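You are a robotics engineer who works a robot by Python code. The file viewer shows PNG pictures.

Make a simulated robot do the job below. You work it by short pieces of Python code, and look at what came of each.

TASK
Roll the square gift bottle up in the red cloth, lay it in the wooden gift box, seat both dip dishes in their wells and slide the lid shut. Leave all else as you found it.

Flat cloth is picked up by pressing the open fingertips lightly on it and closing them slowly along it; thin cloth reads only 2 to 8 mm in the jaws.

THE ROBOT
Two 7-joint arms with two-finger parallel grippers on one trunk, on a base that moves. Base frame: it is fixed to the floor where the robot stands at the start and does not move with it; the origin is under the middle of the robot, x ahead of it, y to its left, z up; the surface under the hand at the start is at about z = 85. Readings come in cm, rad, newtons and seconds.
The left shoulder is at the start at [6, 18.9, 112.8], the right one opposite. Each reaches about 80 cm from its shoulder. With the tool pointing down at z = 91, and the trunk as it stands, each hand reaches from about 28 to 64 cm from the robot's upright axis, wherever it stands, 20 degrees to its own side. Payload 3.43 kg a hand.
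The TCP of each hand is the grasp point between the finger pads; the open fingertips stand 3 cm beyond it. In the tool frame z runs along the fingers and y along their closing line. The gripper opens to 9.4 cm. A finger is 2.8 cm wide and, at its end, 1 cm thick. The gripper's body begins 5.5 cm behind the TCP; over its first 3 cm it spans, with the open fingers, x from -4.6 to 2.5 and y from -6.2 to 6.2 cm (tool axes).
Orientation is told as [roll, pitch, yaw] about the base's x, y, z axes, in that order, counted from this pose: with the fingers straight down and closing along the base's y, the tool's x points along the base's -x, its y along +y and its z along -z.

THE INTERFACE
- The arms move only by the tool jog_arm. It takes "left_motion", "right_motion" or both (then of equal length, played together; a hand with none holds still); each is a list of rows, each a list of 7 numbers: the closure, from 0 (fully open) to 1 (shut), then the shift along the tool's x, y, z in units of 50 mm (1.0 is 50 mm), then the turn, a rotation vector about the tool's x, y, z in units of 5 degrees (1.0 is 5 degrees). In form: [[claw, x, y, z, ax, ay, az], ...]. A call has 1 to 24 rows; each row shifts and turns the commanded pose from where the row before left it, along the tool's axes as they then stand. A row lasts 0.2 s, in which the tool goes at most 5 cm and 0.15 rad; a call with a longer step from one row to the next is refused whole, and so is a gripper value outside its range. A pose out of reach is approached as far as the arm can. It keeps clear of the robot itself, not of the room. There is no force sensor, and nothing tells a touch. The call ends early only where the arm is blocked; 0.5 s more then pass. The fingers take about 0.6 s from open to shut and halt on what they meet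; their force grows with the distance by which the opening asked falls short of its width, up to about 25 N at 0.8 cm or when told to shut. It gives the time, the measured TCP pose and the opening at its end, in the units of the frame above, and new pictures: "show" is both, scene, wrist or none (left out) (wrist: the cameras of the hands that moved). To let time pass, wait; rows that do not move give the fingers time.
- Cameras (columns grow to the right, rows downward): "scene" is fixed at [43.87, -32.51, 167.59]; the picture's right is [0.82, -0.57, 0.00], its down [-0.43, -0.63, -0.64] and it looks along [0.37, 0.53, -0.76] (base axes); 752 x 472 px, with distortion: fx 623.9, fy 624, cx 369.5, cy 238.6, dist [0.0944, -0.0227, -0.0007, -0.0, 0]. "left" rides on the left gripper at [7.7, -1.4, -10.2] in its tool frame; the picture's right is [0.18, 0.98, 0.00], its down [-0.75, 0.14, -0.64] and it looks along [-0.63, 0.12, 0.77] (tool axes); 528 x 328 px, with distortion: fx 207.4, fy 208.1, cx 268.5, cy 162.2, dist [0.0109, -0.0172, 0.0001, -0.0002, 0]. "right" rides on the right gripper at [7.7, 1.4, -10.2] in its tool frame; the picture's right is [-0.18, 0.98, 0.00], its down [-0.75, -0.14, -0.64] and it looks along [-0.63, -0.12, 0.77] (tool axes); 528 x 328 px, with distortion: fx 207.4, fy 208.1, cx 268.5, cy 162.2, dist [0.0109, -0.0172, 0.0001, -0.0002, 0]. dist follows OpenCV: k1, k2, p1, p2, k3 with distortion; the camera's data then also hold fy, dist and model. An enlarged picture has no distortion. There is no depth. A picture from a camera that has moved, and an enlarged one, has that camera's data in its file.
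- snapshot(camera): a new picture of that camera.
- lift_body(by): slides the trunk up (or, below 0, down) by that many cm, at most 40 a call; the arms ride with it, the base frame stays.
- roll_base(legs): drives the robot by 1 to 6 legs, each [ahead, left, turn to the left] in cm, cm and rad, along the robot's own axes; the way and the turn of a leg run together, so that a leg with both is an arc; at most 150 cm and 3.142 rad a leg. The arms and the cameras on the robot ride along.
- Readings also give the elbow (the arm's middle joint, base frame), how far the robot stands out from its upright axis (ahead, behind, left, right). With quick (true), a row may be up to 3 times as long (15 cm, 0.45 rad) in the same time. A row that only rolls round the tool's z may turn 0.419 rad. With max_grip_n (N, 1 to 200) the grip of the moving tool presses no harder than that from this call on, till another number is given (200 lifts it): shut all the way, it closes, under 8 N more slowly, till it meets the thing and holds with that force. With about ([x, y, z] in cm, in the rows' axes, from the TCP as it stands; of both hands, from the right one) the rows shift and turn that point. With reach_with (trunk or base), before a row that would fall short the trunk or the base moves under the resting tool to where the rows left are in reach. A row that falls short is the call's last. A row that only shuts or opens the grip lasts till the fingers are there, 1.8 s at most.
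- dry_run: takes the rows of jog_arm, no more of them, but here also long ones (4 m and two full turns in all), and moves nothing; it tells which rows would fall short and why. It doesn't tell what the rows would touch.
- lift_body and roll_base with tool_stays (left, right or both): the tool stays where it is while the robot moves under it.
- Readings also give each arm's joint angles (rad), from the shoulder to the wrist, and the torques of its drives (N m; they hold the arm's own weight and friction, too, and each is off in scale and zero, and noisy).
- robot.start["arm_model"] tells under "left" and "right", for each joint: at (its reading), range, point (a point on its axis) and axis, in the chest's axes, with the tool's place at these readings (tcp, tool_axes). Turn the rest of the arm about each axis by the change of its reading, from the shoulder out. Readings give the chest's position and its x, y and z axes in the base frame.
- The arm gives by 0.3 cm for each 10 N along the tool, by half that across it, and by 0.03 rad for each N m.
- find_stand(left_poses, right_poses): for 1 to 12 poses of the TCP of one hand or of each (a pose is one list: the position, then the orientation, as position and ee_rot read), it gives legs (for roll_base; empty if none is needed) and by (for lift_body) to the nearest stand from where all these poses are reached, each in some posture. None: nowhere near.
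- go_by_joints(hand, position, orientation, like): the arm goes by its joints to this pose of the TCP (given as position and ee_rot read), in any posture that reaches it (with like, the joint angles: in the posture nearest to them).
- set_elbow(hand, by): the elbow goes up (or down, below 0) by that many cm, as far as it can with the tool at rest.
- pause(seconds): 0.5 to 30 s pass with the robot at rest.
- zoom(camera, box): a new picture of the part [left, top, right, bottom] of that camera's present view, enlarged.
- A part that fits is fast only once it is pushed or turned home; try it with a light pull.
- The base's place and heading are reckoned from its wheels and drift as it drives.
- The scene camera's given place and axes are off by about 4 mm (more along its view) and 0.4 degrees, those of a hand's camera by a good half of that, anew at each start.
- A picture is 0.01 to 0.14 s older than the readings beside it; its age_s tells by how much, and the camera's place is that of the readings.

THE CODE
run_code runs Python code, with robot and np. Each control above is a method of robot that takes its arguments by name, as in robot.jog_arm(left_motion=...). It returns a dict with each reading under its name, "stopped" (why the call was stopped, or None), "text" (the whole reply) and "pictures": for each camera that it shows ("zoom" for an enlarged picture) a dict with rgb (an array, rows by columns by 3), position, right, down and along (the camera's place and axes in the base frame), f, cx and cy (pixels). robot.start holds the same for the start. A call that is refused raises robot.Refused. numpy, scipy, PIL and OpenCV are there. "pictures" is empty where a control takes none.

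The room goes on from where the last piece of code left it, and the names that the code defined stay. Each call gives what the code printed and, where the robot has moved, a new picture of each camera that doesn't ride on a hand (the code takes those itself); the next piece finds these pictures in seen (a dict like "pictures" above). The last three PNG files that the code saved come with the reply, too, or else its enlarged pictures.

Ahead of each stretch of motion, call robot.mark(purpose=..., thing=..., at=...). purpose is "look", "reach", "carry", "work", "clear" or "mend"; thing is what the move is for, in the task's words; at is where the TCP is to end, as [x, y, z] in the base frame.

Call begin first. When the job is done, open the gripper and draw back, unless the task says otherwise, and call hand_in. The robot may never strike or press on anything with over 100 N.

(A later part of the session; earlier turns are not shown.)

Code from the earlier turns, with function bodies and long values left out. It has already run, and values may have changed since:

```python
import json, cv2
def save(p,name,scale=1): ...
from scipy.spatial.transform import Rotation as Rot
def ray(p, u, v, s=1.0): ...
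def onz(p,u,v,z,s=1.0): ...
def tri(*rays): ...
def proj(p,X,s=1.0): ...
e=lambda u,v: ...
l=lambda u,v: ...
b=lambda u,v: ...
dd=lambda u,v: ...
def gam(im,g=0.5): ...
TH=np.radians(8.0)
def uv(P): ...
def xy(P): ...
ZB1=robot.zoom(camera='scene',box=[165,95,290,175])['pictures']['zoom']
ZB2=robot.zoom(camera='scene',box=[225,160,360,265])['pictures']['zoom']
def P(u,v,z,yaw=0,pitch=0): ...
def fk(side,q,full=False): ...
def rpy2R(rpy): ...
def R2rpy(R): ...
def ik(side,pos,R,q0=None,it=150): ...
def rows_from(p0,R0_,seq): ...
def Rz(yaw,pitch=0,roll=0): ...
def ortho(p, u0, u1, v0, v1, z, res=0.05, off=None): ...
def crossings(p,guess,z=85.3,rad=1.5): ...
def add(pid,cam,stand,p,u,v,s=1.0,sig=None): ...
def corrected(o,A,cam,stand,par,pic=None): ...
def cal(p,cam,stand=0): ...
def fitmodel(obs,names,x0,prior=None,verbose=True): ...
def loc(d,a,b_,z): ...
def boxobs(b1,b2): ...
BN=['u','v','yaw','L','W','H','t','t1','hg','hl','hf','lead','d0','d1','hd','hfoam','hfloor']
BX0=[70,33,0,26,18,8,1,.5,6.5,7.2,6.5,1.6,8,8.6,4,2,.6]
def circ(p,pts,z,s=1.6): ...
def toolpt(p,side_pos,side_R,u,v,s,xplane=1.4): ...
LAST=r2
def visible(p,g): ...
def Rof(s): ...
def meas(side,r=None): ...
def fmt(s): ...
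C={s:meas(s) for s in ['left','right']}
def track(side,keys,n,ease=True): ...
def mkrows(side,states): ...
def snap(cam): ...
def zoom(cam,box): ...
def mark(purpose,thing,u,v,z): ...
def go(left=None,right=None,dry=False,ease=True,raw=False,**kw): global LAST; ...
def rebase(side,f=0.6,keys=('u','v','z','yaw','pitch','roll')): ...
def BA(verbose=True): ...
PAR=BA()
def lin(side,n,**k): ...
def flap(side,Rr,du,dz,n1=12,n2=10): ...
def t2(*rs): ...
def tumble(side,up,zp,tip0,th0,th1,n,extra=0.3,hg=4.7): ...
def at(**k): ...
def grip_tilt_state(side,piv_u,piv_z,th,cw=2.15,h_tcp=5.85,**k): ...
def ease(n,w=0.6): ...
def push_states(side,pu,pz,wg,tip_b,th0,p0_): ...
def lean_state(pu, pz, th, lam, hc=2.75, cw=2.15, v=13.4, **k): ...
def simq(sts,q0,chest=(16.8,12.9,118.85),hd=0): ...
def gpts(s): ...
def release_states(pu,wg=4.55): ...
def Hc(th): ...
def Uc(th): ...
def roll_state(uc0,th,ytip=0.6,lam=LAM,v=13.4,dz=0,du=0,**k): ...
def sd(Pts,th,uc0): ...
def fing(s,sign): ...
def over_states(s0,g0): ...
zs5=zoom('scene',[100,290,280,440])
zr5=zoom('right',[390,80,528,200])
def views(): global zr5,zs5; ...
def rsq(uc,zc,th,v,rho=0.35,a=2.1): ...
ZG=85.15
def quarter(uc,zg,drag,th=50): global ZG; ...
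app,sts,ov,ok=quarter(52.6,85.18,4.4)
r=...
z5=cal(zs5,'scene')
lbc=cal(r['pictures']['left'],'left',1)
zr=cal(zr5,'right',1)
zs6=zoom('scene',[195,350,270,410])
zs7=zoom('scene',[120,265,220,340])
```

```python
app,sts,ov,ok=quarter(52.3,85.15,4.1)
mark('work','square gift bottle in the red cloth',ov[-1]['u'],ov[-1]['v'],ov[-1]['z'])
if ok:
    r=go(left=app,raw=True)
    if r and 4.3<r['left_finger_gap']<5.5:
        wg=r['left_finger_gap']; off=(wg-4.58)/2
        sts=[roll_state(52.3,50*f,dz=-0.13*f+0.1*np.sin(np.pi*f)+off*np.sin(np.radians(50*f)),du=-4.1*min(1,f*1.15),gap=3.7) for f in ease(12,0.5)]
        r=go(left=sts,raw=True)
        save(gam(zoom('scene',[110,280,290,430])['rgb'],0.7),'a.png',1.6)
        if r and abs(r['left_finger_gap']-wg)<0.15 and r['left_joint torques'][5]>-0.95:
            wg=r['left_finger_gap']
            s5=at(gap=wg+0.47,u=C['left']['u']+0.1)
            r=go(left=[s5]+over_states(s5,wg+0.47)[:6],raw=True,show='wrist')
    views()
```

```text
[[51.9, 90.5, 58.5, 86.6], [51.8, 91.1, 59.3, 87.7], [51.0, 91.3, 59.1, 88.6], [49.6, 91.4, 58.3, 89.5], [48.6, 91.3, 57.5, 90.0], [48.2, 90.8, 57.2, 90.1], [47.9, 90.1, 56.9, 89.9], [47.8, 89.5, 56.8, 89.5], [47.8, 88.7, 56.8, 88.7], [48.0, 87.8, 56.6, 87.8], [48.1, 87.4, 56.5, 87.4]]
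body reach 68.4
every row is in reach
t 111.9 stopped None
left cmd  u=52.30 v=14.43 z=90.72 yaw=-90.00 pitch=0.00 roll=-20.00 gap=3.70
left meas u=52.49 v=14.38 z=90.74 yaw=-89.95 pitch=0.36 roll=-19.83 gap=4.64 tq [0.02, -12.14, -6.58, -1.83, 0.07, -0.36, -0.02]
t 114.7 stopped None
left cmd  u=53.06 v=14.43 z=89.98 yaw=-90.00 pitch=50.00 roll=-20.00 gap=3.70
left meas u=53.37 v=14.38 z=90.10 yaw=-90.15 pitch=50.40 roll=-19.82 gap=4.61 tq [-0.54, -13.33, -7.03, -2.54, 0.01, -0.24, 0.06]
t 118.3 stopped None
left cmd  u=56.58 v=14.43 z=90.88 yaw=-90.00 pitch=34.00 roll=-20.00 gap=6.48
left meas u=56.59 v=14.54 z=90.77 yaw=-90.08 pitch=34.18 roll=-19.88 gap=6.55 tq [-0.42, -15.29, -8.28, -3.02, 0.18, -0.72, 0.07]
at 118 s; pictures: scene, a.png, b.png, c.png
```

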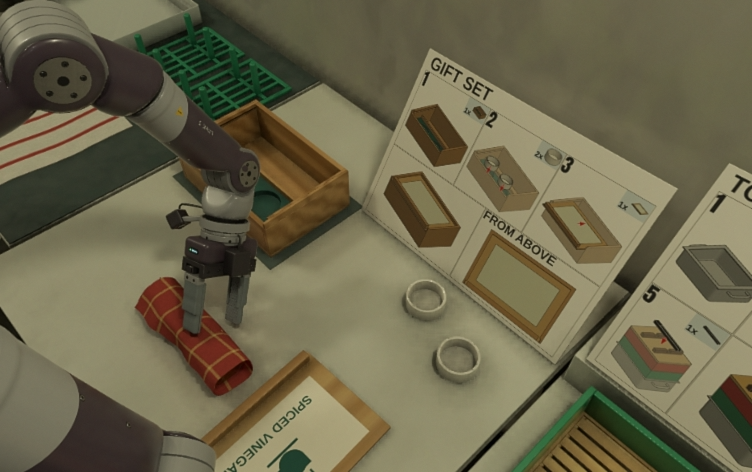

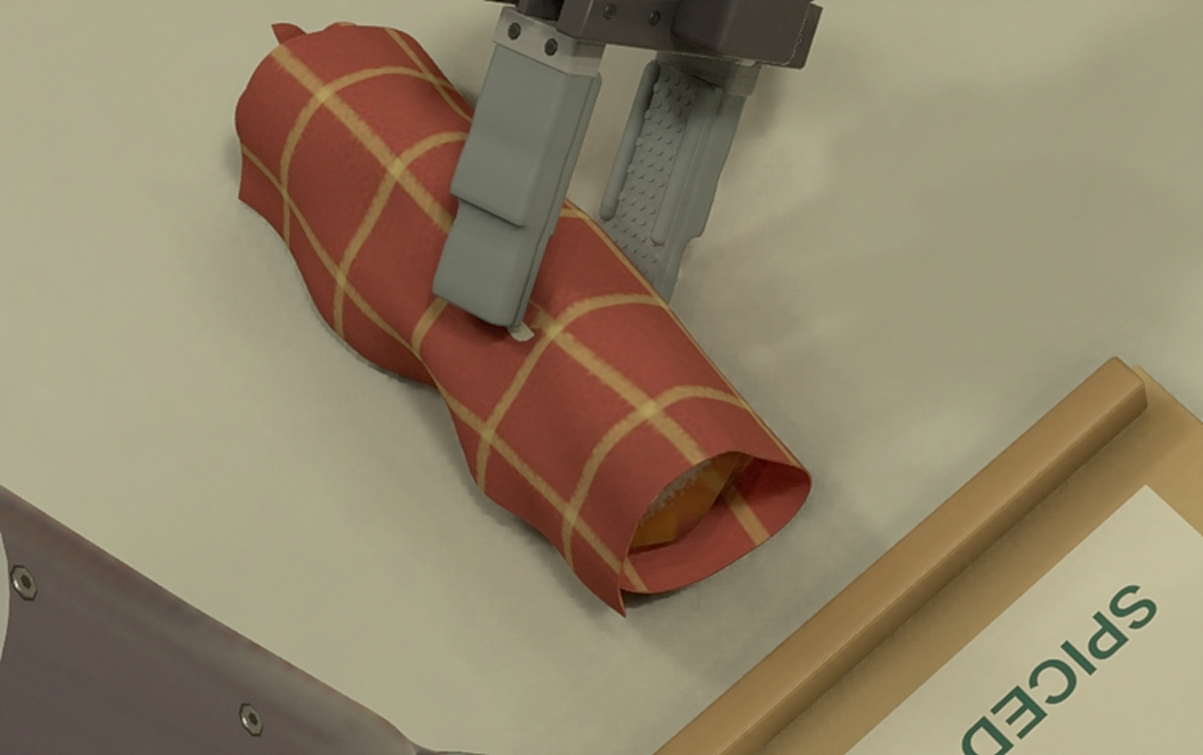

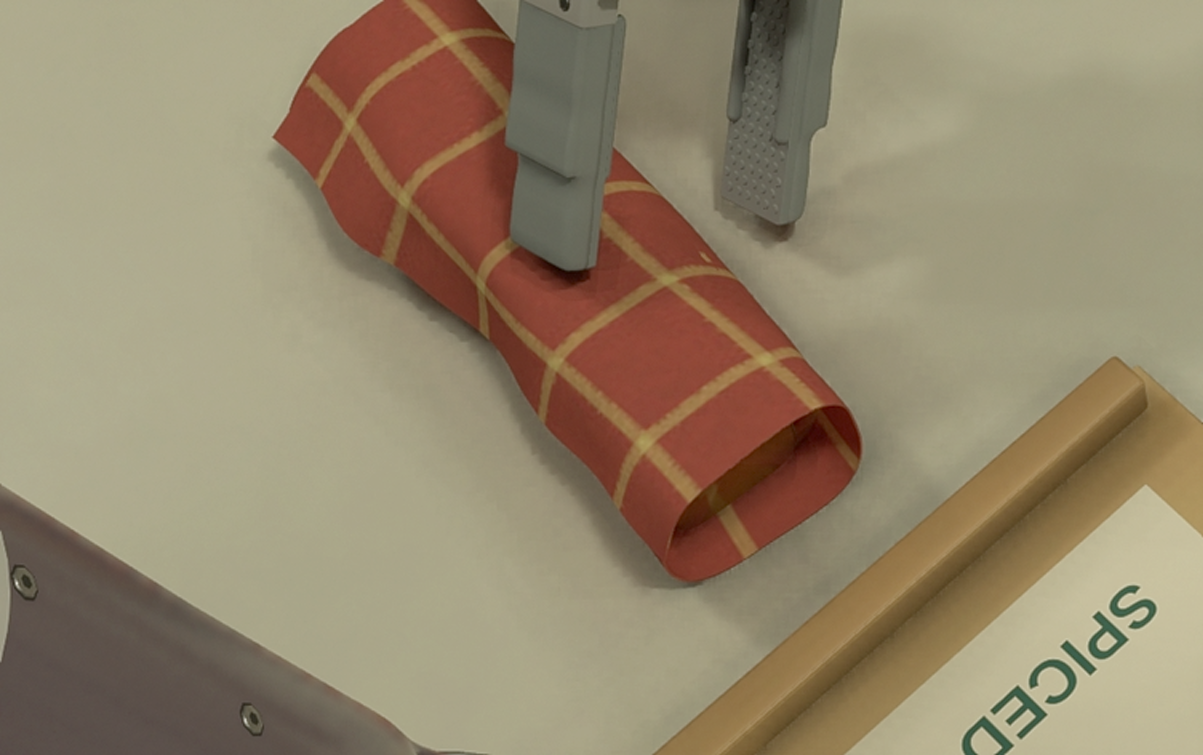

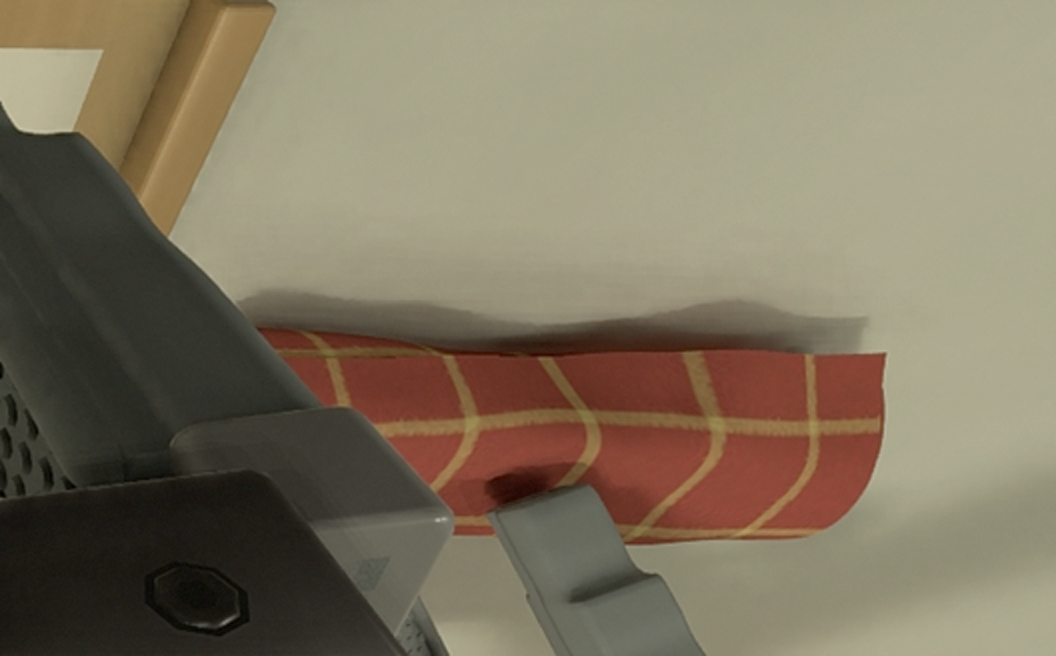

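```python
z5=cal(zs5,'scene'); lbc=cal(r['pictures']['left'],'left',1); zr=cal(zr5,'right',1)
print('base bottom',[uv(onz(z5,*q,85.25,1.6)).round(2) for q in [(678,535),(800,447)]])
print('g61',t2(ray(z5,555,362,1.6),ray(zr,470,422,2)),'g62',t2(ray(z5,481,283,1.6),ray(zr,591,417,2)),'g63',t2(ray(z5,404,198,1.6),ray(zr,715,424,2)))
print('tail corner cap end',t2(ray(z5,273,137,1.6),ray(zr,886,353,2)),'tail at 3',t2(ray(z5,387,260,1.6),ray(zr,694,352,2)))
print('base end',uv(onz(z5,748,557,85.05,1.6)).round(2),uv(onz(z5,672,570,86,1.6)).round(2))
ch=np.array([*LAST['robot x, y, heading']])
def relpose(S,u,v,z,yaw,pitch=0,roll=0,lift=0):
    # pose at stand S expressed as the same pose relative to the robot where it stands now
    h=np.radians(S[2]); Rr=Rot.from_euler('z',-h).as_matrix()
    p=Rr@np.array([u-S[0],v-S[1],0]); Rn=Rot.from_euler('z',ch[2]).as_matrix()
    pos=Rn@p+[ch[0],ch[1],z-lift]
    R=Rn@Rr@Rot.from_euler('z',-TH).as_matrix()@Rof(dict(yaw=yaw,pitch=pitch,roll=roll))
    return [*map(float,pos),*map(float,R2rpy(R))]
POS={'bay':(82.8,32.5,91.3,-90,0,-20),'bayhi':(82.8,32.5,101,-90,0,-20),'d2':(78,-14.1,89.5,0),'d2hi':(78,-14.1,95,0),'d1':(82.1,-3.8,95,0),'wellhi':(74.5,38.6,100,0),'lid':(51,0.6,88.6,4),'lidhi':(51,8,98,30),'pre':(54,33.3,96,90),'end':(70.5,33.3,96,90)}
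for S in [(25,11,-33),(26,10,-35),(26,9,-28),(24,8,-30)]:
    out=[]
    Rc=Rot.from_euler('z',TH+np.radians(S[2])).as_matrix()
    for k,p in POS.items():
        f=robot.find_stand(left_poses=[relpose(S,*p)])
        s=dict(zip(['u','v','z','yaw','pitch','roll'],list(p)+[0,0])); q0=LAST['left_joint angles'] if k.startswith('bay') else [0,0.6,0.4,1.5,0,0.5,-np.radians(p[3]-S[2])*-1]
        q,ep,er=ik('left',Rc.T@(xy(p[:3])-xy([S[0],S[1],118.85])),Rc.T@Rof(s),q0)
        out.append(f"{k}:{'ok' if f['legs']==[] and f['by']==0 else (f['legs'],f['by'])} j5={q[4]:.2f} j6={q[5]:.2f} j7={q[6]:.2f} e={ep:.1f}")
    print(S); print('\n'.join('   '+o for o in out))
```

```text
base bottom [array([50.45,  6.69, 85.25]), array([54.6 ,  6.63, 85.25])]
g61 ([50.35, 11.29, 89.16], [0.05, 0.05]) g62 ([50.21, 15.23, 88.76], [0.0, 0.0]) g63 ([50.11, 19.16, 88.82], [0.06, 0.06])
tail corner cap end ([48.6, 25.42, 86.64], [0.02, 0.02]) tail at 3 ([48.86, 19.06, 86.9], [0.0, 0.0])
base end [51.56  4.89 85.05] [49.62  5.5  86.  ]
(25, 11, -33)
   bay:ok j5=-2.63 j6=-0.71 j7=0.79 e=0.0
   bayhi:ok j5=-2.71 j6=-0.88 j7=0.91 e=0.0
   d2:([[7.5, 0.0, 0.0]], 0.0) j5=0.00 j6=0.85 j7=0.78 e=0.0
   d2hi:([[7.5, 0.0, 0.0]], 0.0) j5=0.00 j6=0.92 j7=0.78 e=0.0
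   d1:([[7.5, 0.0, 0.0]], 0.0) j5=0.00 j6=0.79 j7=0.58 e=0.0
   wellhi:ok j5=-0.00 j6=0.56 j7=-0.41 e=0.0
   lid:ok j5=-0.09 j6=0.00 j7=1.29 e=0.0
   lidhi:ok j5=0.01 j6=0.12 j7=1.48 e=0.0
   pre:([], -10.0) j5=-0.01 j6=0.12 j7=0.96 e=0.0
   end:ok j5=-0.00 j6=0.33 j7=1.26 e=0.0
(26, 10, -35)
   bay:ok j5=-2.63 j6=-0.70 j7=0.74 e=0.0
   bayhi:ok j5=-2.72 j6=-0.87 j7=0.86 e=0.0
   d2:([[7.5, 0.0, 0.0]], 0.0) j5=0.00 j6=0.76 j7=0.78 e=0.0
   d2hi:([[7.5, 0.0, 0.0]], 0.0) j5=0.00 j6=0.84 j7=0.78 e=0.0
   d1:ok j5=0.00 j6=0.73 j7=0.57 e=0.0
   wellhi:ok j5=-0.00 j6=0.55 j7=-0.47 e=0.0
   lid:ok j5=0.01 j6=-0.02 j7=1.22 e=0.0
   lidhi:([], 10.0) j5=0.01 j6=0.08 j7=1.50 e=0.0
   pre:([], -10.0) j5=-0.01 j6=0.13 j7=0.84 e=0.0
   end:ok j5=-0.00 j6=0.32 j7=1.20 e=0.0
(26, 9, -28)
   bay:ok j5=-2.64 j6=-0.72 j7=0.79 e=0.0
   bayhi:ok j5=-2.72 j6=-0.89 j7=0.90 e=0.0
   d2:([[7.5, 0.0, 0.0]], 0.0) j5=0.00 j6=0.83 j7=0.77 e=0.0
   d2hi:([[7.5, 0.0, 0.0]], 0.0) j5=0.00 j6=0.90 j7=0.77 e=0.0
   d1:([[7.5, 0.0, 0.0]], 0.0) j5=0.00 j6=0.78 j7=0.56 e=0.0
   wellhi:ok j5=-0.00 j6=0.57 j7=-0.43 e=0.0
   lid:ok j5=-0.14 j6=-0.00 j7=1.32 e=0.0
   lidhi:ok j5=0.01 j6=0.11 j7=1.45 e=0.0
   pre:([], 10.0) j5=-0.01 j6=0.10 j7=0.94 e=0.0
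   end:ok j5=-0.00 j6=0.34 j7=1.24 e=0.0
(24, 8, -30)
   bay:([], -10.0) j5=-2.68 j6=-0.79 j7=0.82 e=0.0
   bayhi:ok j5=-2.74 j6=-0.95 j7=0.92 e=0.0
   d2:([[7.5, 0.0, 0.0]], 0.0) j5=0.00 j6=0.83 j7=0.73 e=0.0
   d2hi:([[7.5, 0.0, 0.0]], 0.0) j5=0.00 j6=0.91 j7=0.73 e=0.0
   d1:([[7.5, 0.0, 0.0]], 0.0) j5=0.00 j6=0.80 j7=0.52 e=0.0
   wellhi:ok j5=-0.00 j6=0.62 j7=-0.45 e=0.0
   lid:ok j5=0.00 j6=-0.02 j7=1.10 e=0.0
   lidhi:ok j5=0.01 j6=0.10 j7=1.34 e=0.0
   pre:ok j5=-0.01 j6=0.13 j7=0.92 e=0.0
   end:ok j5=-0.00 j6=0.39 j7=1.21 e=0.0
at 118 s; pictures: scene
```

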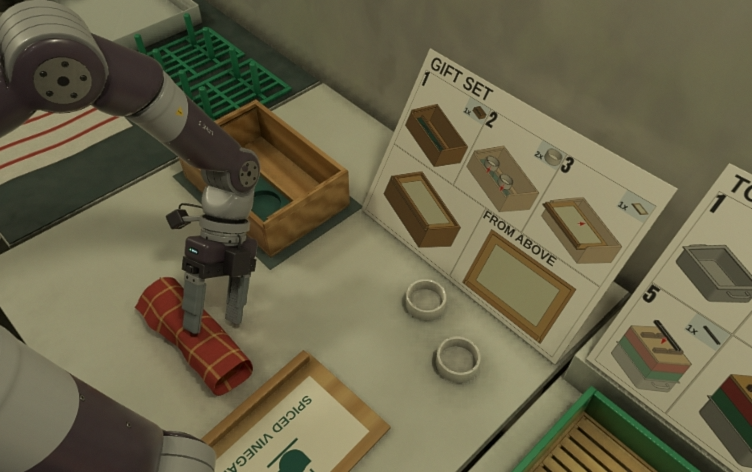

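```python
def dry_rel(S,poses,pre=[]):
    s0=C['left']; seq=[(xy([s['u'],s['v'],s['z']]),Rof(s),0.3) for s in pre]
    for p in poses:
        q=relpose(S,*p); seq.append((np.array(q[:3]),rpy2R(q[3:]),0.3))
    return robot.dry_run(left_motion=rows_from(xy([s0['u'],s0['v'],s0['z']]),Rof(s0),seq))['text'][:420]
flip=[at(u=52.4,z=98,pitch=0,roll=-20),at(u=52.4,z=98,pitch=-18,roll=-12),at(u=56,z=98,pitch=0,roll=0)]
for S in [(26,10,-35),(25.5,10,-32),(27,10,-30)]:
    print(S)
    print('  bay',dry_rel(S,[(66,27,101,-90,0,-20),POS['bayhi'],POS['bay'],POS['bayhi']],[at(u=52.4,z=101,pitch=0)]))
    print('  dishes',dry_rel(S,[(70,10,100,-30),(80,0,97,0),(82.1,-3.8,89.3,0),(81,0,97,0),(76,20,100,0),(74.5,38.6,100,0),(74.5,38.6,92,0),(74.5,38.6,100,0),(75,10,100,0),(78,-14.1,95,0),(78,-14.1,89.3,0)],flip))
    print('  lid',dry_rel(S,[(60,5,98,-20),(51,0.6,95,4),(51,0.6,88.6,4),(51,1,93,4),(53,12,97,45),(53,25,97,80),(53.5,33.3,97,90),(54,33.3,95.7,90),(70.5,33.3,95.7,90)],flip))
```

```text
(26, 10, -35)
  bay every row is in reach
  dishes left hand would fall short: row 3, 4, 5, 6, 7, 8, 9, 10, 11, 12, 13, 14 (row 3: the arm can't take that pose from this posture; short by 2.3 cm and 0.244 rad; another posture of the arm reaches the last pose; with reach_with the robot looks for a place from which the rows are in reach)
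  lid left hand would fall short: row 3, 4, 5, 8, 9, 10, 11, 12 (row 3: the arm can't take that pose from this posture; short by 2.3 cm and 0.244 rad; another posture of the arm reaches the last pose; with reach_with the robot looks for a place from which the rows are in reach)
(25.5, 10, -32)
  bay every row is in reach
  dishes left hand would fall short: row 3, 4, 5, 6, 7, 8, 9, 10, 11, 12, 13, 14 (row 3: the arm can't take that pose from this posture; short by 2.3 cm and 0.244 rad; another posture of the arm reaches the last pose; with reach_with the robot looks for a place from which the rows are in reach)
  lid left hand would fall short: row 3, 4, 9, 10, 11, 12 (row 3: the arm can't take that pose from this posture; short by 2.3 cm and 0.244 rad; another posture of the arm reaches the last pose; with reach_with the robot looks for a place from which the rows are in reach)
(27, 10, -30)
  bay every row is in reach
  dishes left hand would fall short: row 3, 4, 5, 6, 7, 8, 9, 10, 11, 12, 13, 14 (row 3: the arm can't take that pose from this posture; short by 2.3 cm and 0.244 rad; another posture of the arm reaches the last pose; with reach_with the robot looks for a place from which the rows are in reach)
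  lid left hand would fall short: row 3, 4, 9, 10, 11, 12 (row 3: the arm can't take that pose from this posture; short by 2.3 cm and 0.244 rad; another posture of the arm reaches the last pose; with reach_with the robot looks for a place from which the rows are in reach)
at 118 s; pictures: scene
```

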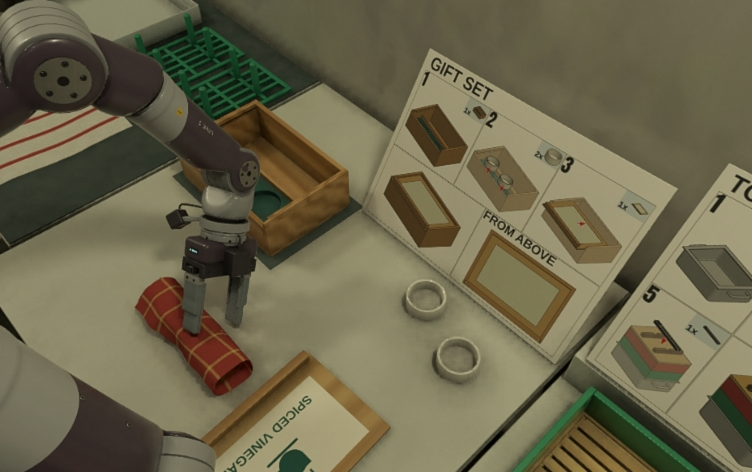

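```python
print(LAST['left_joint angles'])
best=None
for pm,ratio,um in [(-18,0.55,51),(-22,0.55,51),(-22,0.5,51),(-26,0.55,51),(-18,0.6,49),(-22,0.6,49)]:
    keys=[(4,dict(u=54.5,z=94.5,pitch=10,gap=7.4)),(9,dict(u=um,z=95.8,pitch=pm,roll=pm*ratio-2.5)),(12,dict(u=um+0.6,z=95.2,pitch=pm*0.55,roll=pm*0.55*ratio)),(16,dict(u=52.3,v=13.9,z=93.4,pitch=0,roll=0,gap=8.0)),(20,dict(z=90.7))]
    sts=track('left',keys,20)
    probe=[dict(sts[-1],u=70,z=97)]
    d=robot.dry_run(left_motion=mkrows('left',sts+probe))['text'][:150]
    o=simq(sts,LAST['left_joint angles'])
    print(pm,ratio,um,d); print('    ',[(q[0][4],q[0][5]) for q in o[5:18]])
```

```text
[-0.22, 1.25, -0.192, 1.625, -2.595, -1.045, 1.48]
-18 0.55 51 every row is in reach
     [(-1.49, -0.27), (-0.87, -0.24), (-0.44, -0.22), (-0.18, -0.19), (-0.08, -0.11), (-0.09, 0.03), (-0.06, 0.12), (-0.04, 0.2), (-0.02, 0.29), (-0.0, 0.36), (0.0, 0.38), (0.0, 0.36), (0.0, 0.34)]
-22 0.55 51 every row is in reach
     [(-1.33, -0.28), (-0.68, -0.3), (-0.29, -0.34), (-0.1, -0.36), (-0.03, -0.28), (0.02, -0.14), (0.17, -0.05), (0.45, -0.02), (-0.05, 0.11), (-0.01, 0.21), (0.0, 0.24), (0.0, 0.22), (0.0, 0.2)]
-22 0.5 51 left hand would fall short: row 14, 15, 16, 17, 18, 19, 20, 21 (row 14: the arm can't take that pose from this posture; short by 0.5 cm and 0.07 rad; 
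     [(-1.33, -0.27), (-0.68, -0.28), (-0.25, -0.31), (-0.04, -0.32), (0.05, -0.25), (0.15, -0.12), (0.33, -0.06), (0.95, -0.02), (-0.08, 0.12), (-0.01, 0.21), (0.0, 0.24), (0.0, 0.22), (0.0, 0.2)]
-26 0.55 51 left hand would fall short: row 14 (row 14: the arm can't take that pose from this posture; short by 0.3 cm and 0.052 rad; another posture of the arm 
     [(-1.18, -0.29), (-0.55, -0.36), (-0.22, -0.46), (-0.08, -0.51), (-0.04, -0.42), (0.01, -0.25), (0.09, -0.1), (0.24, -0.04), (-0.06, 0.09), (-0.01, 0.2), (0.0, 0.24), (0.0, 0.22), (0.0, 0.2)]
-18 0.6 49 every row is in reach
     [(-1.41, -0.28), (-0.78, -0.27), (-0.36, -0.28), (-0.14, -0.27), (-0.05, -0.19), (0.01, -0.08), (-0.13, 0.04), (-0.05, 0.11), (-0.01, 0.22), (-0.0, 0.3), (0.0, 0.33), (0.0, 0.32), (0.0, 0.3)]
-22 0.6 49 every row is in reach
     [(-1.25, -0.29), (-0.62, -0.33), (-0.25, -0.4), (-0.09, -0.43), (-0.04, -0.35), (0.0, -0.21), (0.09, -0.08), (0.18, -0.03), (-0.03, 0.09), (-0.0, 0.2), (0.0, 0.24), (0.0, 0.22), (0.0, 0.2)]
at 118 s; pictures: scene
```

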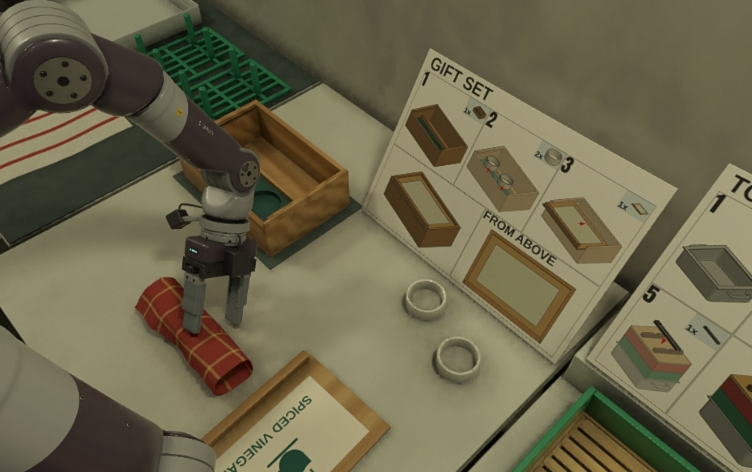

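```python
pm,ratio,um=-18,0.55,51
keys=[(4,dict(u=54.5,z=94.5,pitch=10,gap=7.4)),(9,dict(u=um,z=95.8,pitch=pm,roll=pm*ratio-2.5)),(12,dict(u=um+0.6,z=95.2,pitch=pm*0.55,roll=pm*0.55*ratio)),(16,dict(u=52.2,v=14.0,z=93.4,pitch=0,roll=0,gap=8.0)),(20,dict(u=52.3,z=90.7,gap=7.4)),(24,dict(gap=3.6))]
app=track('left',keys,24)
flip=[app[i] for i in (3,5,7,8,9,10,11,12,13,15)]
for S in [(26,10,-35),(25.5,10,-32)]:
    print(S)
    print('  bay',dry_rel(S,[(66,27,101,-90),(82.8,32,101,-90),(82.8,32,91.3,-90),(82.8,32,100,-90)],flip))
    print('  dishes',dry_rel(S,[(70,10,100,-30),(80,0,97,0),(82.1,-3.8,89.3,0),(81,0,97,0),(76,20,100,0),(74.5,38.6,100,0),(74.5,38.6,92,0),(74.5,38.6,100,0),(75,10,100,0),(78,-14.1,95,0),(78,-14.1,89.3,0)],flip))
    print('  lid',dry_rel(S,[(60,5,98,-20),(51,0.6,95,4),(51,0.6,88.6,4),(51,1,93,4),(53,12,97,45),(53,25,97,80),(53.5,33.3,97,90),(54,33.3,95.7,90),(70.5,33.3,95.7,90)],flip))
print([np.round([gpts(s)['tip-'][:,0].mean(),gpts(s)['tip-'][:,2].min(),gpts(s)['tip+'][:,0].mean(),gpts(s)['tip+'][:,2].min()],1).tolist() for s in app[:20]])
```

```text
(26, 10, -35)
  bay every row is in reach
  dishes every row is in reach
  lid left hand would fall short: row 15, 16, 17, 18, 19 (row 15: the arm would meet the robot's body; short by 1.0 cm and 0.052 rad; another posture of the arm reaches the last pose; with reach_with the robot looks for a place from which the rows are in reach)
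(25.5, 10, -32)
  bay every row is in reach
  dishes every row is in reach
  lid left hand would fall short: row 16, 17, 18, 19 (row 16: the arm would meet the robot's body; short by 11.0 cm and 0.506 rad; another posture of the arm reaches the last pose; with reach_with the robot looks for a place from which the rows are in reach)
[[51.6, 90.3, 58.2, 86.3], [51.0, 91.0, 58.3, 87.6], [50.4, 91.6, 58.3, 89.2], [49.9, 91.9, 58.1, 90.4], [49.4, 91.8, 57.8, 91.3], [48.9, 91.6, 57.2, 92.2], [48.4, 91.4, 56.6, 93.0], [48.0, 91.3, 56.1, 93.6], [47.9, 91.3, 55.9, 93.9], [47.9, 91.3, 56.0, 93.7], [48.0, 91.3, 56.1, 93.2], [48.0, 91.3, 56.3, 92.8], [47.9, 91.2, 56.4, 92.3], [47.8, 91.1, 56.5, 91.6], [47.7, 90.8, 56.6, 91.0], [47.7, 90.4, 56.7, 90.4], [47.8, 89.7, 56.7, 89.7], [47.9, 88.8, 56.7, 88.8], [48.0, 88.0, 56.6, 88.0], [48.1, 87.7, 56.5, 87.7]]
at 118 s; pictures: scene
```

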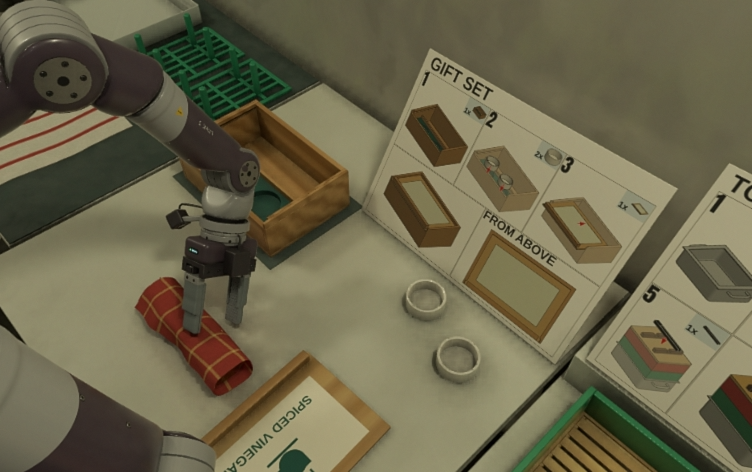

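```python
mark('reach','square gift bottle in the red cloth',52.3,14.0,90.7)
r=go(left=app,raw=True,show='wrist')
if r: print(r['left_joint angles']); save(r['pictures']['left'],'a.png',2); views()
```

```text
t 124.4 stopped None
left cmd  u=52.30 v=14.00 z=90.70 yaw=-90.00 pitch=0.00 roll=0.00 gap=3.60
left meas u=52.44 v=13.95 z=90.54 yaw=-90.22 pitch=0.34 roll=0.17 gap=4.61 tq [-0.31, -11.02, -6.83, -2.13, -0.06, 0.0, 0.06]
[-0.534, 0.656, 0.412, 1.854, 0.007, 0.223, -1.044]
at 124 s; pictures: scene, a.png, b.png, c.png
```

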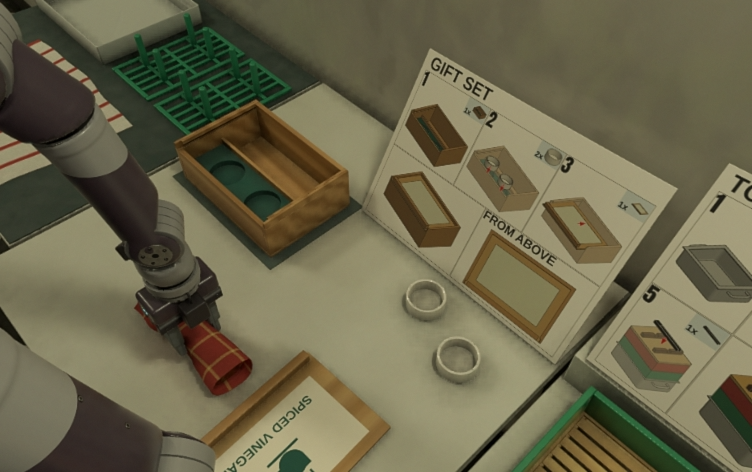

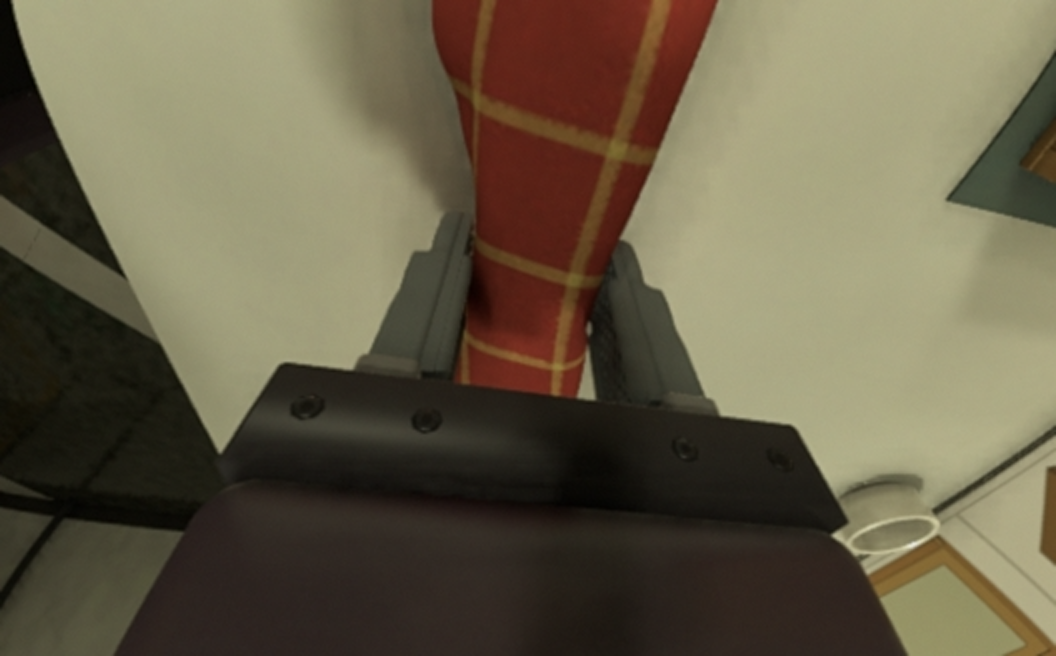

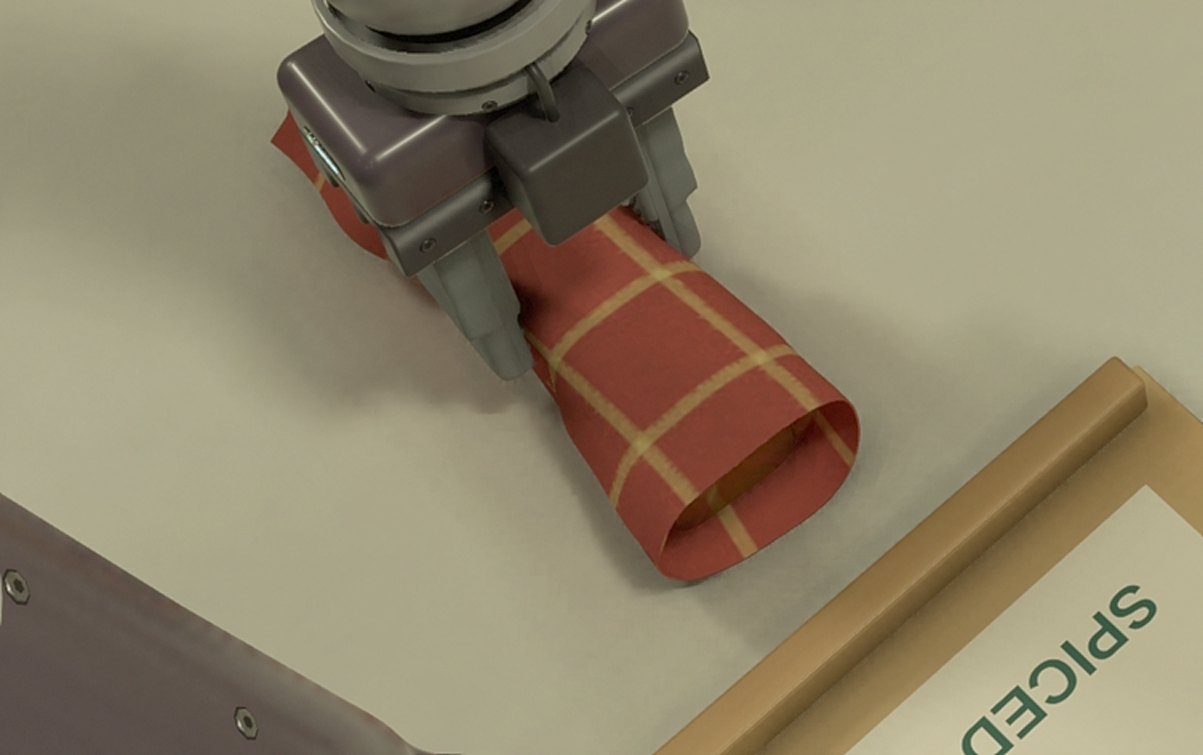

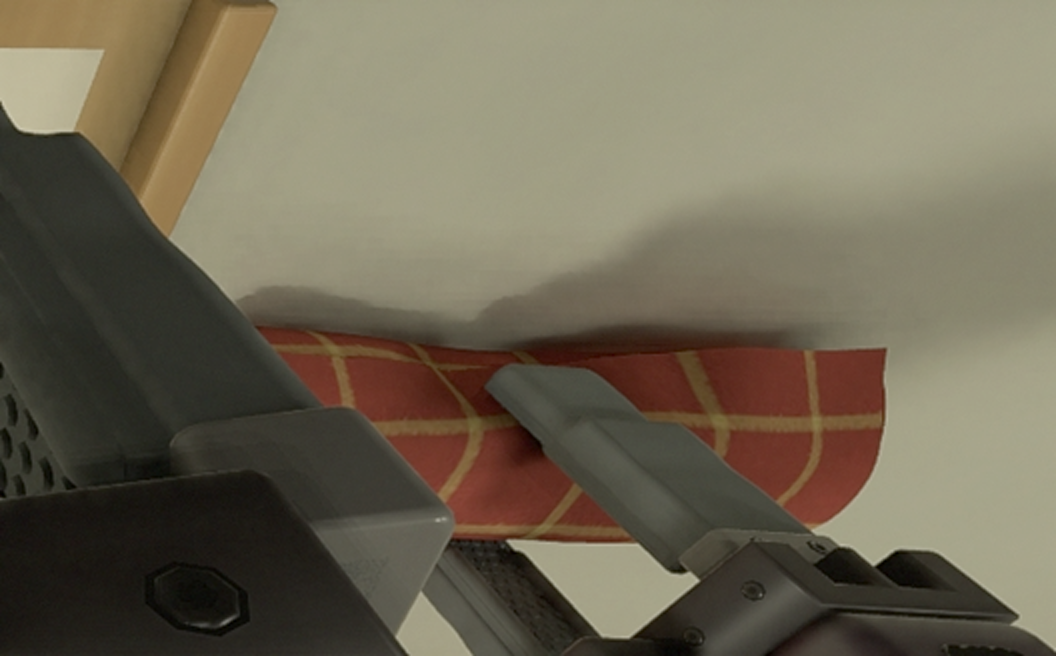

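```python
rebase('left',0.5,keys=('u','v','z'))
mark('carry','square gift bottle in the red cloth',82.8,32.0,91.3)
r=go(left=[(4,dict(u=52.8,v=14.4,z=94.5)),(9,dict(u=58,v=20,z=100.5)),(16,dict(u=67,v=28.5,z=101.8))],show='wrist')
lp1=r['pictures']['left']; save(lp1,'a.png',2)
b0=LAST['robot x, y, heading']; S=(26.5,10,-32)
dxy=xy([S[0],S[1]])-np.array(b0[:2]); dth=TH+np.radians(S[2])-b0[2]; hm=b0[2]+dth/2
leg=np.array([[np.cos(hm),np.sin(hm)],[-np.sin(hm),np.cos(hm)]])@dxy/(np.sin(dth/2)/(dth/2))
print(leg,dth)
if abs(r['left_finger_gap']-4.61)<0.15:
    r=robot.roll_base(legs=[[float(leg[0]),float(leg[1]),float(dth)]],tool_stays='left'); LAST=r; print(r['text'])
    print(fmt(meas('left')))
    lp2=snap('left'); save(lp2,'b.png',2)
```

```text
t 127.9 stopped None
left cmd  u=67.00 v=28.50 z=101.80 yaw=-90.00 pitch=0.00 roll=0.00 gap=3.60
left meas u=67.02 v=28.52 z=101.86 yaw=-90.22 pitch=0.34 roll=0.06 gap=4.63 tq [0.39, -14.82, -10.22, -5.25, -0.12, 0.0, 0.01]
[10.37717273  0.12753115] -0.5568790204786391
t: 132.9
left_position: [62.39, 37.55, 102.0]
left_ee_rot: [-0.006, 0.001, -1.435]
left_finger_gap: 4.63
left_joint angles: [0.784, 0.152, 0.412, 2.241, -0.002, 0.342, -1.794]
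left_joint torques: [-0.55, -8.29, -7.47, -3.53, -0.09, -0.01, 0.05]
left_elbow: [50.8, 33.35, 147.02]
right_position: [31.53, -23.87, 103.92]
right_ee_rot: [-0.004, -0.006, -0.155]
right_finger_gap: 9.11
right_joint angles: [0.695, -0.154, 0.555, 2.377, 0.005, 0.356, -0.965]
right_joint torques: [-0.15, -3.51, -7.82, -2.01, -0.02, -0.05, 0.03]
right_elbow: [26.06, -12.47, 148.67]
trunk travel left (down, up): [-76.8, 22.2]
robot x, y, heading: [25.23, 13.57, -0.418]
stands out: [29.8, 25.6, 45.6, 37.8]
chest position: [24.9, 13.53, 119.49]
chest axes: [[0.9129, -0.4082, -0.0004], [0.4082, 0.9129, -0.0005], [0.0006, 0.0003, 1.0]]
u=67.01 v=28.50 z=102.00 yaw=-90.22 pitch=0.34 roll=0.06 gap=4.63
at 133 s; pictures: scene, a.png, b.png
```

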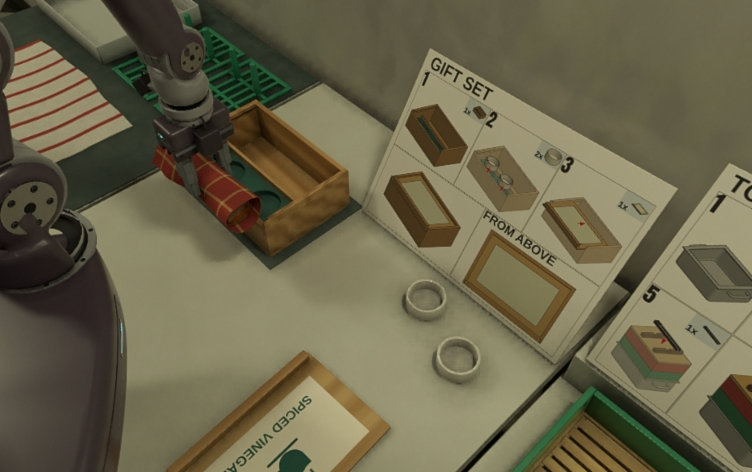

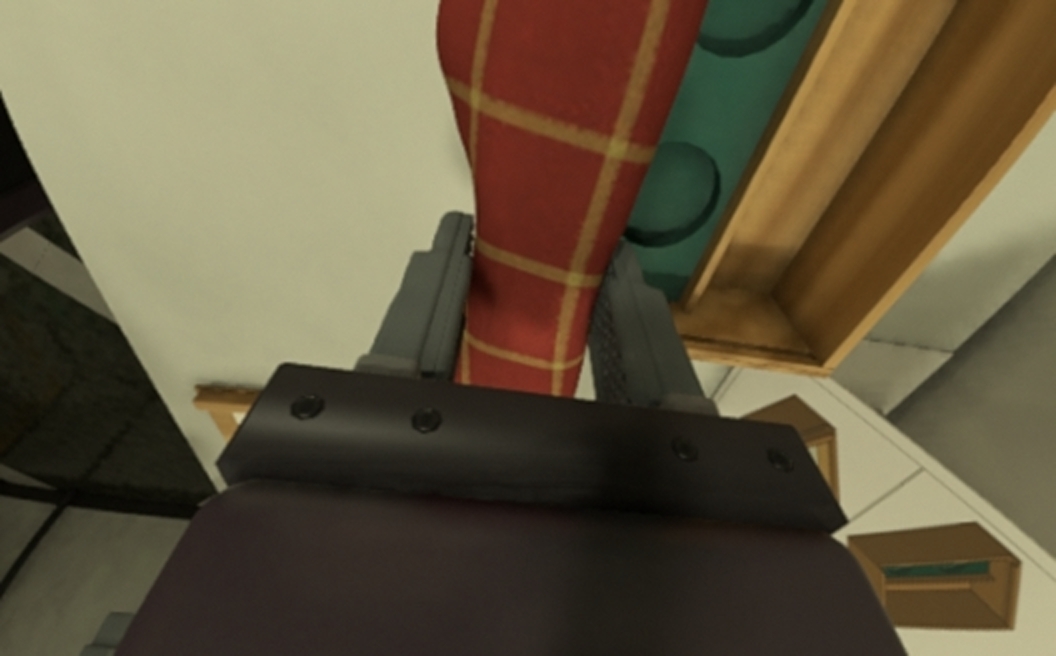

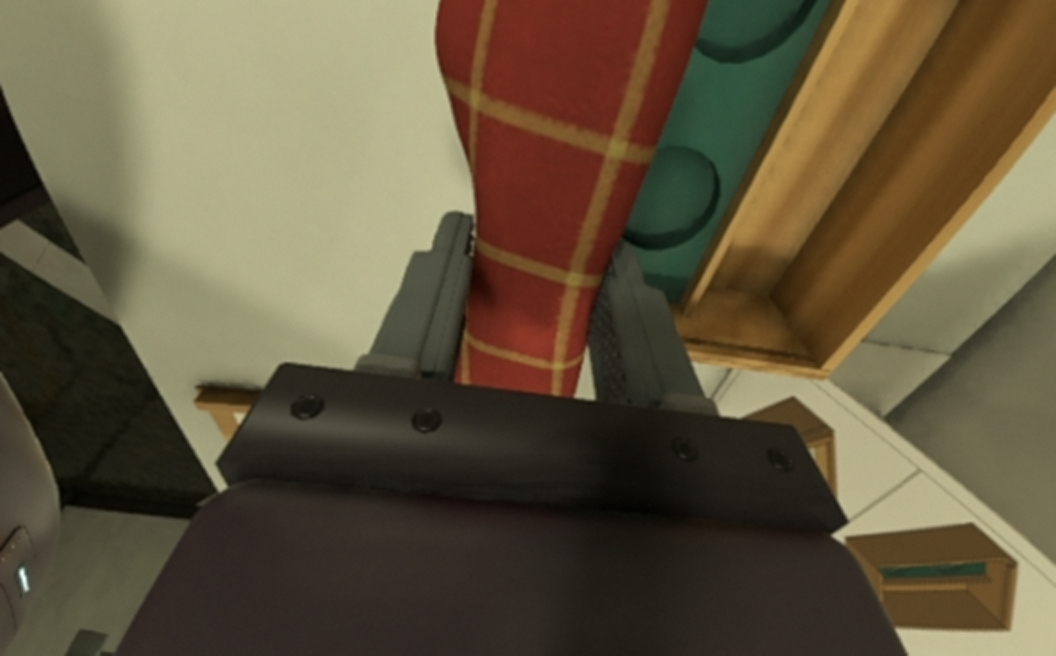

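```python
BOX=fitmodel(boxobs(cal(ZB1,'scene'),cal(ZB2,'scene')),BN,BX0)
def boxlines(d):
    zb=PAR['T']+0.15; L2=d['L']/2; t=d['t']; Ls=[]
    def seg(a,b_): Ls.append(np.array([loc(d,*(np.array(a)*(1-f)+np.array(b_)*f)) for f in np.linspace(0,1,25)]))
    H=zb+d['H']
    seg((0,L2,H),(d['W'],L2,H)); seg((0,-L2,H),(d['W'],-L2,H)); seg((d['W'],-L2,H),(d['W'],L2,H)); seg((d['W']-t,-L2+t,H),(d['W']-t,L2-t,H))
    for s in(1,-1): seg((d['lead'],s*(L2-t),H),(d['W']-t,s*(L2-t),H)); seg((0,s*(L2-d['t1']),H),(0,s*(L2-d['t1']),zb+d['hg']))
    seg((0,-L2,zb+d['hf']),(0,L2,zb+d['hf'])); seg((t,-L2+t,zb+d['hf']),(t,L2-t,zb+d['hf']))
    seg((d['d0'],-L2+t,zb+d['hd']),(d['d0'],L2-t,zb+d['hd'])); seg((d['d1'],-L2+t,zb+d['hd']),(d['d1'],L2-t,zb+d['hd']))
    seg((d['W']-t,-L2+t,zb+d['hfloor']),(d['W']-t,L2-t,zb+d['hfloor']))
    for vv in (5.15,-5.15): Ls.append(np.array([loc(d,4.63+3.2*np.cos(a),vv+3.2*np.sin(a),zb+d['hfoam']) for a in np.linspace(0,2*np.pi,40)]))
    return Ls
def overlay(p,lines,s,col=(0,255,255),g=0.8,im=None):
    if im is None: im=cv2.resize(gam(p['rgb'],g),None,fx=s,fy=s,interpolation=cv2.INTER_CUBIC)
    for L_ in lines:
        ok=((L_-p['position'])@p['along'])>0.45*np.linalg.norm(L_-p['position'],axis=1)
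        if ok.sum()>1: cv2.polylines(im,[(proj(p,L_[ok],s)*16).astype(np.int32)],False,col,1,cv2.LINE_AA,4)
    return im
r=go(left=[(10,dict(u=82.9,v=31.9,z=100.5,yaw=-89.6))],show='wrist')
if r:
    lp3=r['pictures']['left']; save(overlay(cal(lp3,'left',1),boxlines(BOX),2),'a.png'); save(overlay(cal(lp2,'left',1),boxlines(BOX),2),'b.png')
    zs8=zoom('scene',[170,60,380,270]); save(overlay(cal(zs8,'scene'),boxlines(BOX),1.6),'c.png')
```

```text
{'u': 70.129, 'v': 33.327, 'yaw': 0.006, 'L': 25.988, 'W': 17.681, 'H': 8.493, 't': 0.849, 't1': 0.369, 'hg': 7.08, 'hl': 7.841, 'hf': 7.025, 'lead': 1.177, 'd0': 8.485, 'd1': 9.003, 'hd': 4.859, 'hfoam': 3.629, 'hfloor': 0.548}
res cm [0.01 0.01 0.03 0.03 0.04 0.04 0.04 0.   0.01 0.02 0.01 0.02 0.03 0.07
 0.03 0.03 0.02 0.03 0.05 0.03 0.02 0.05]
t 136.0 stopped None
left cmd  u=82.90 v=31.90 z=100.50 yaw=-89.60 pitch=0.00 roll=0.00 gap=3.60
left meas u=82.83 v=31.99 z=100.69 yaw=-89.65 pitch=0.34 roll=0.17 gap=4.63 tq [-0.37, -14.81, -9.99, -5.02, -0.09, -0.06, 0.06]
at 136 s; pictures: scene, a.png, b.png, c.png
```

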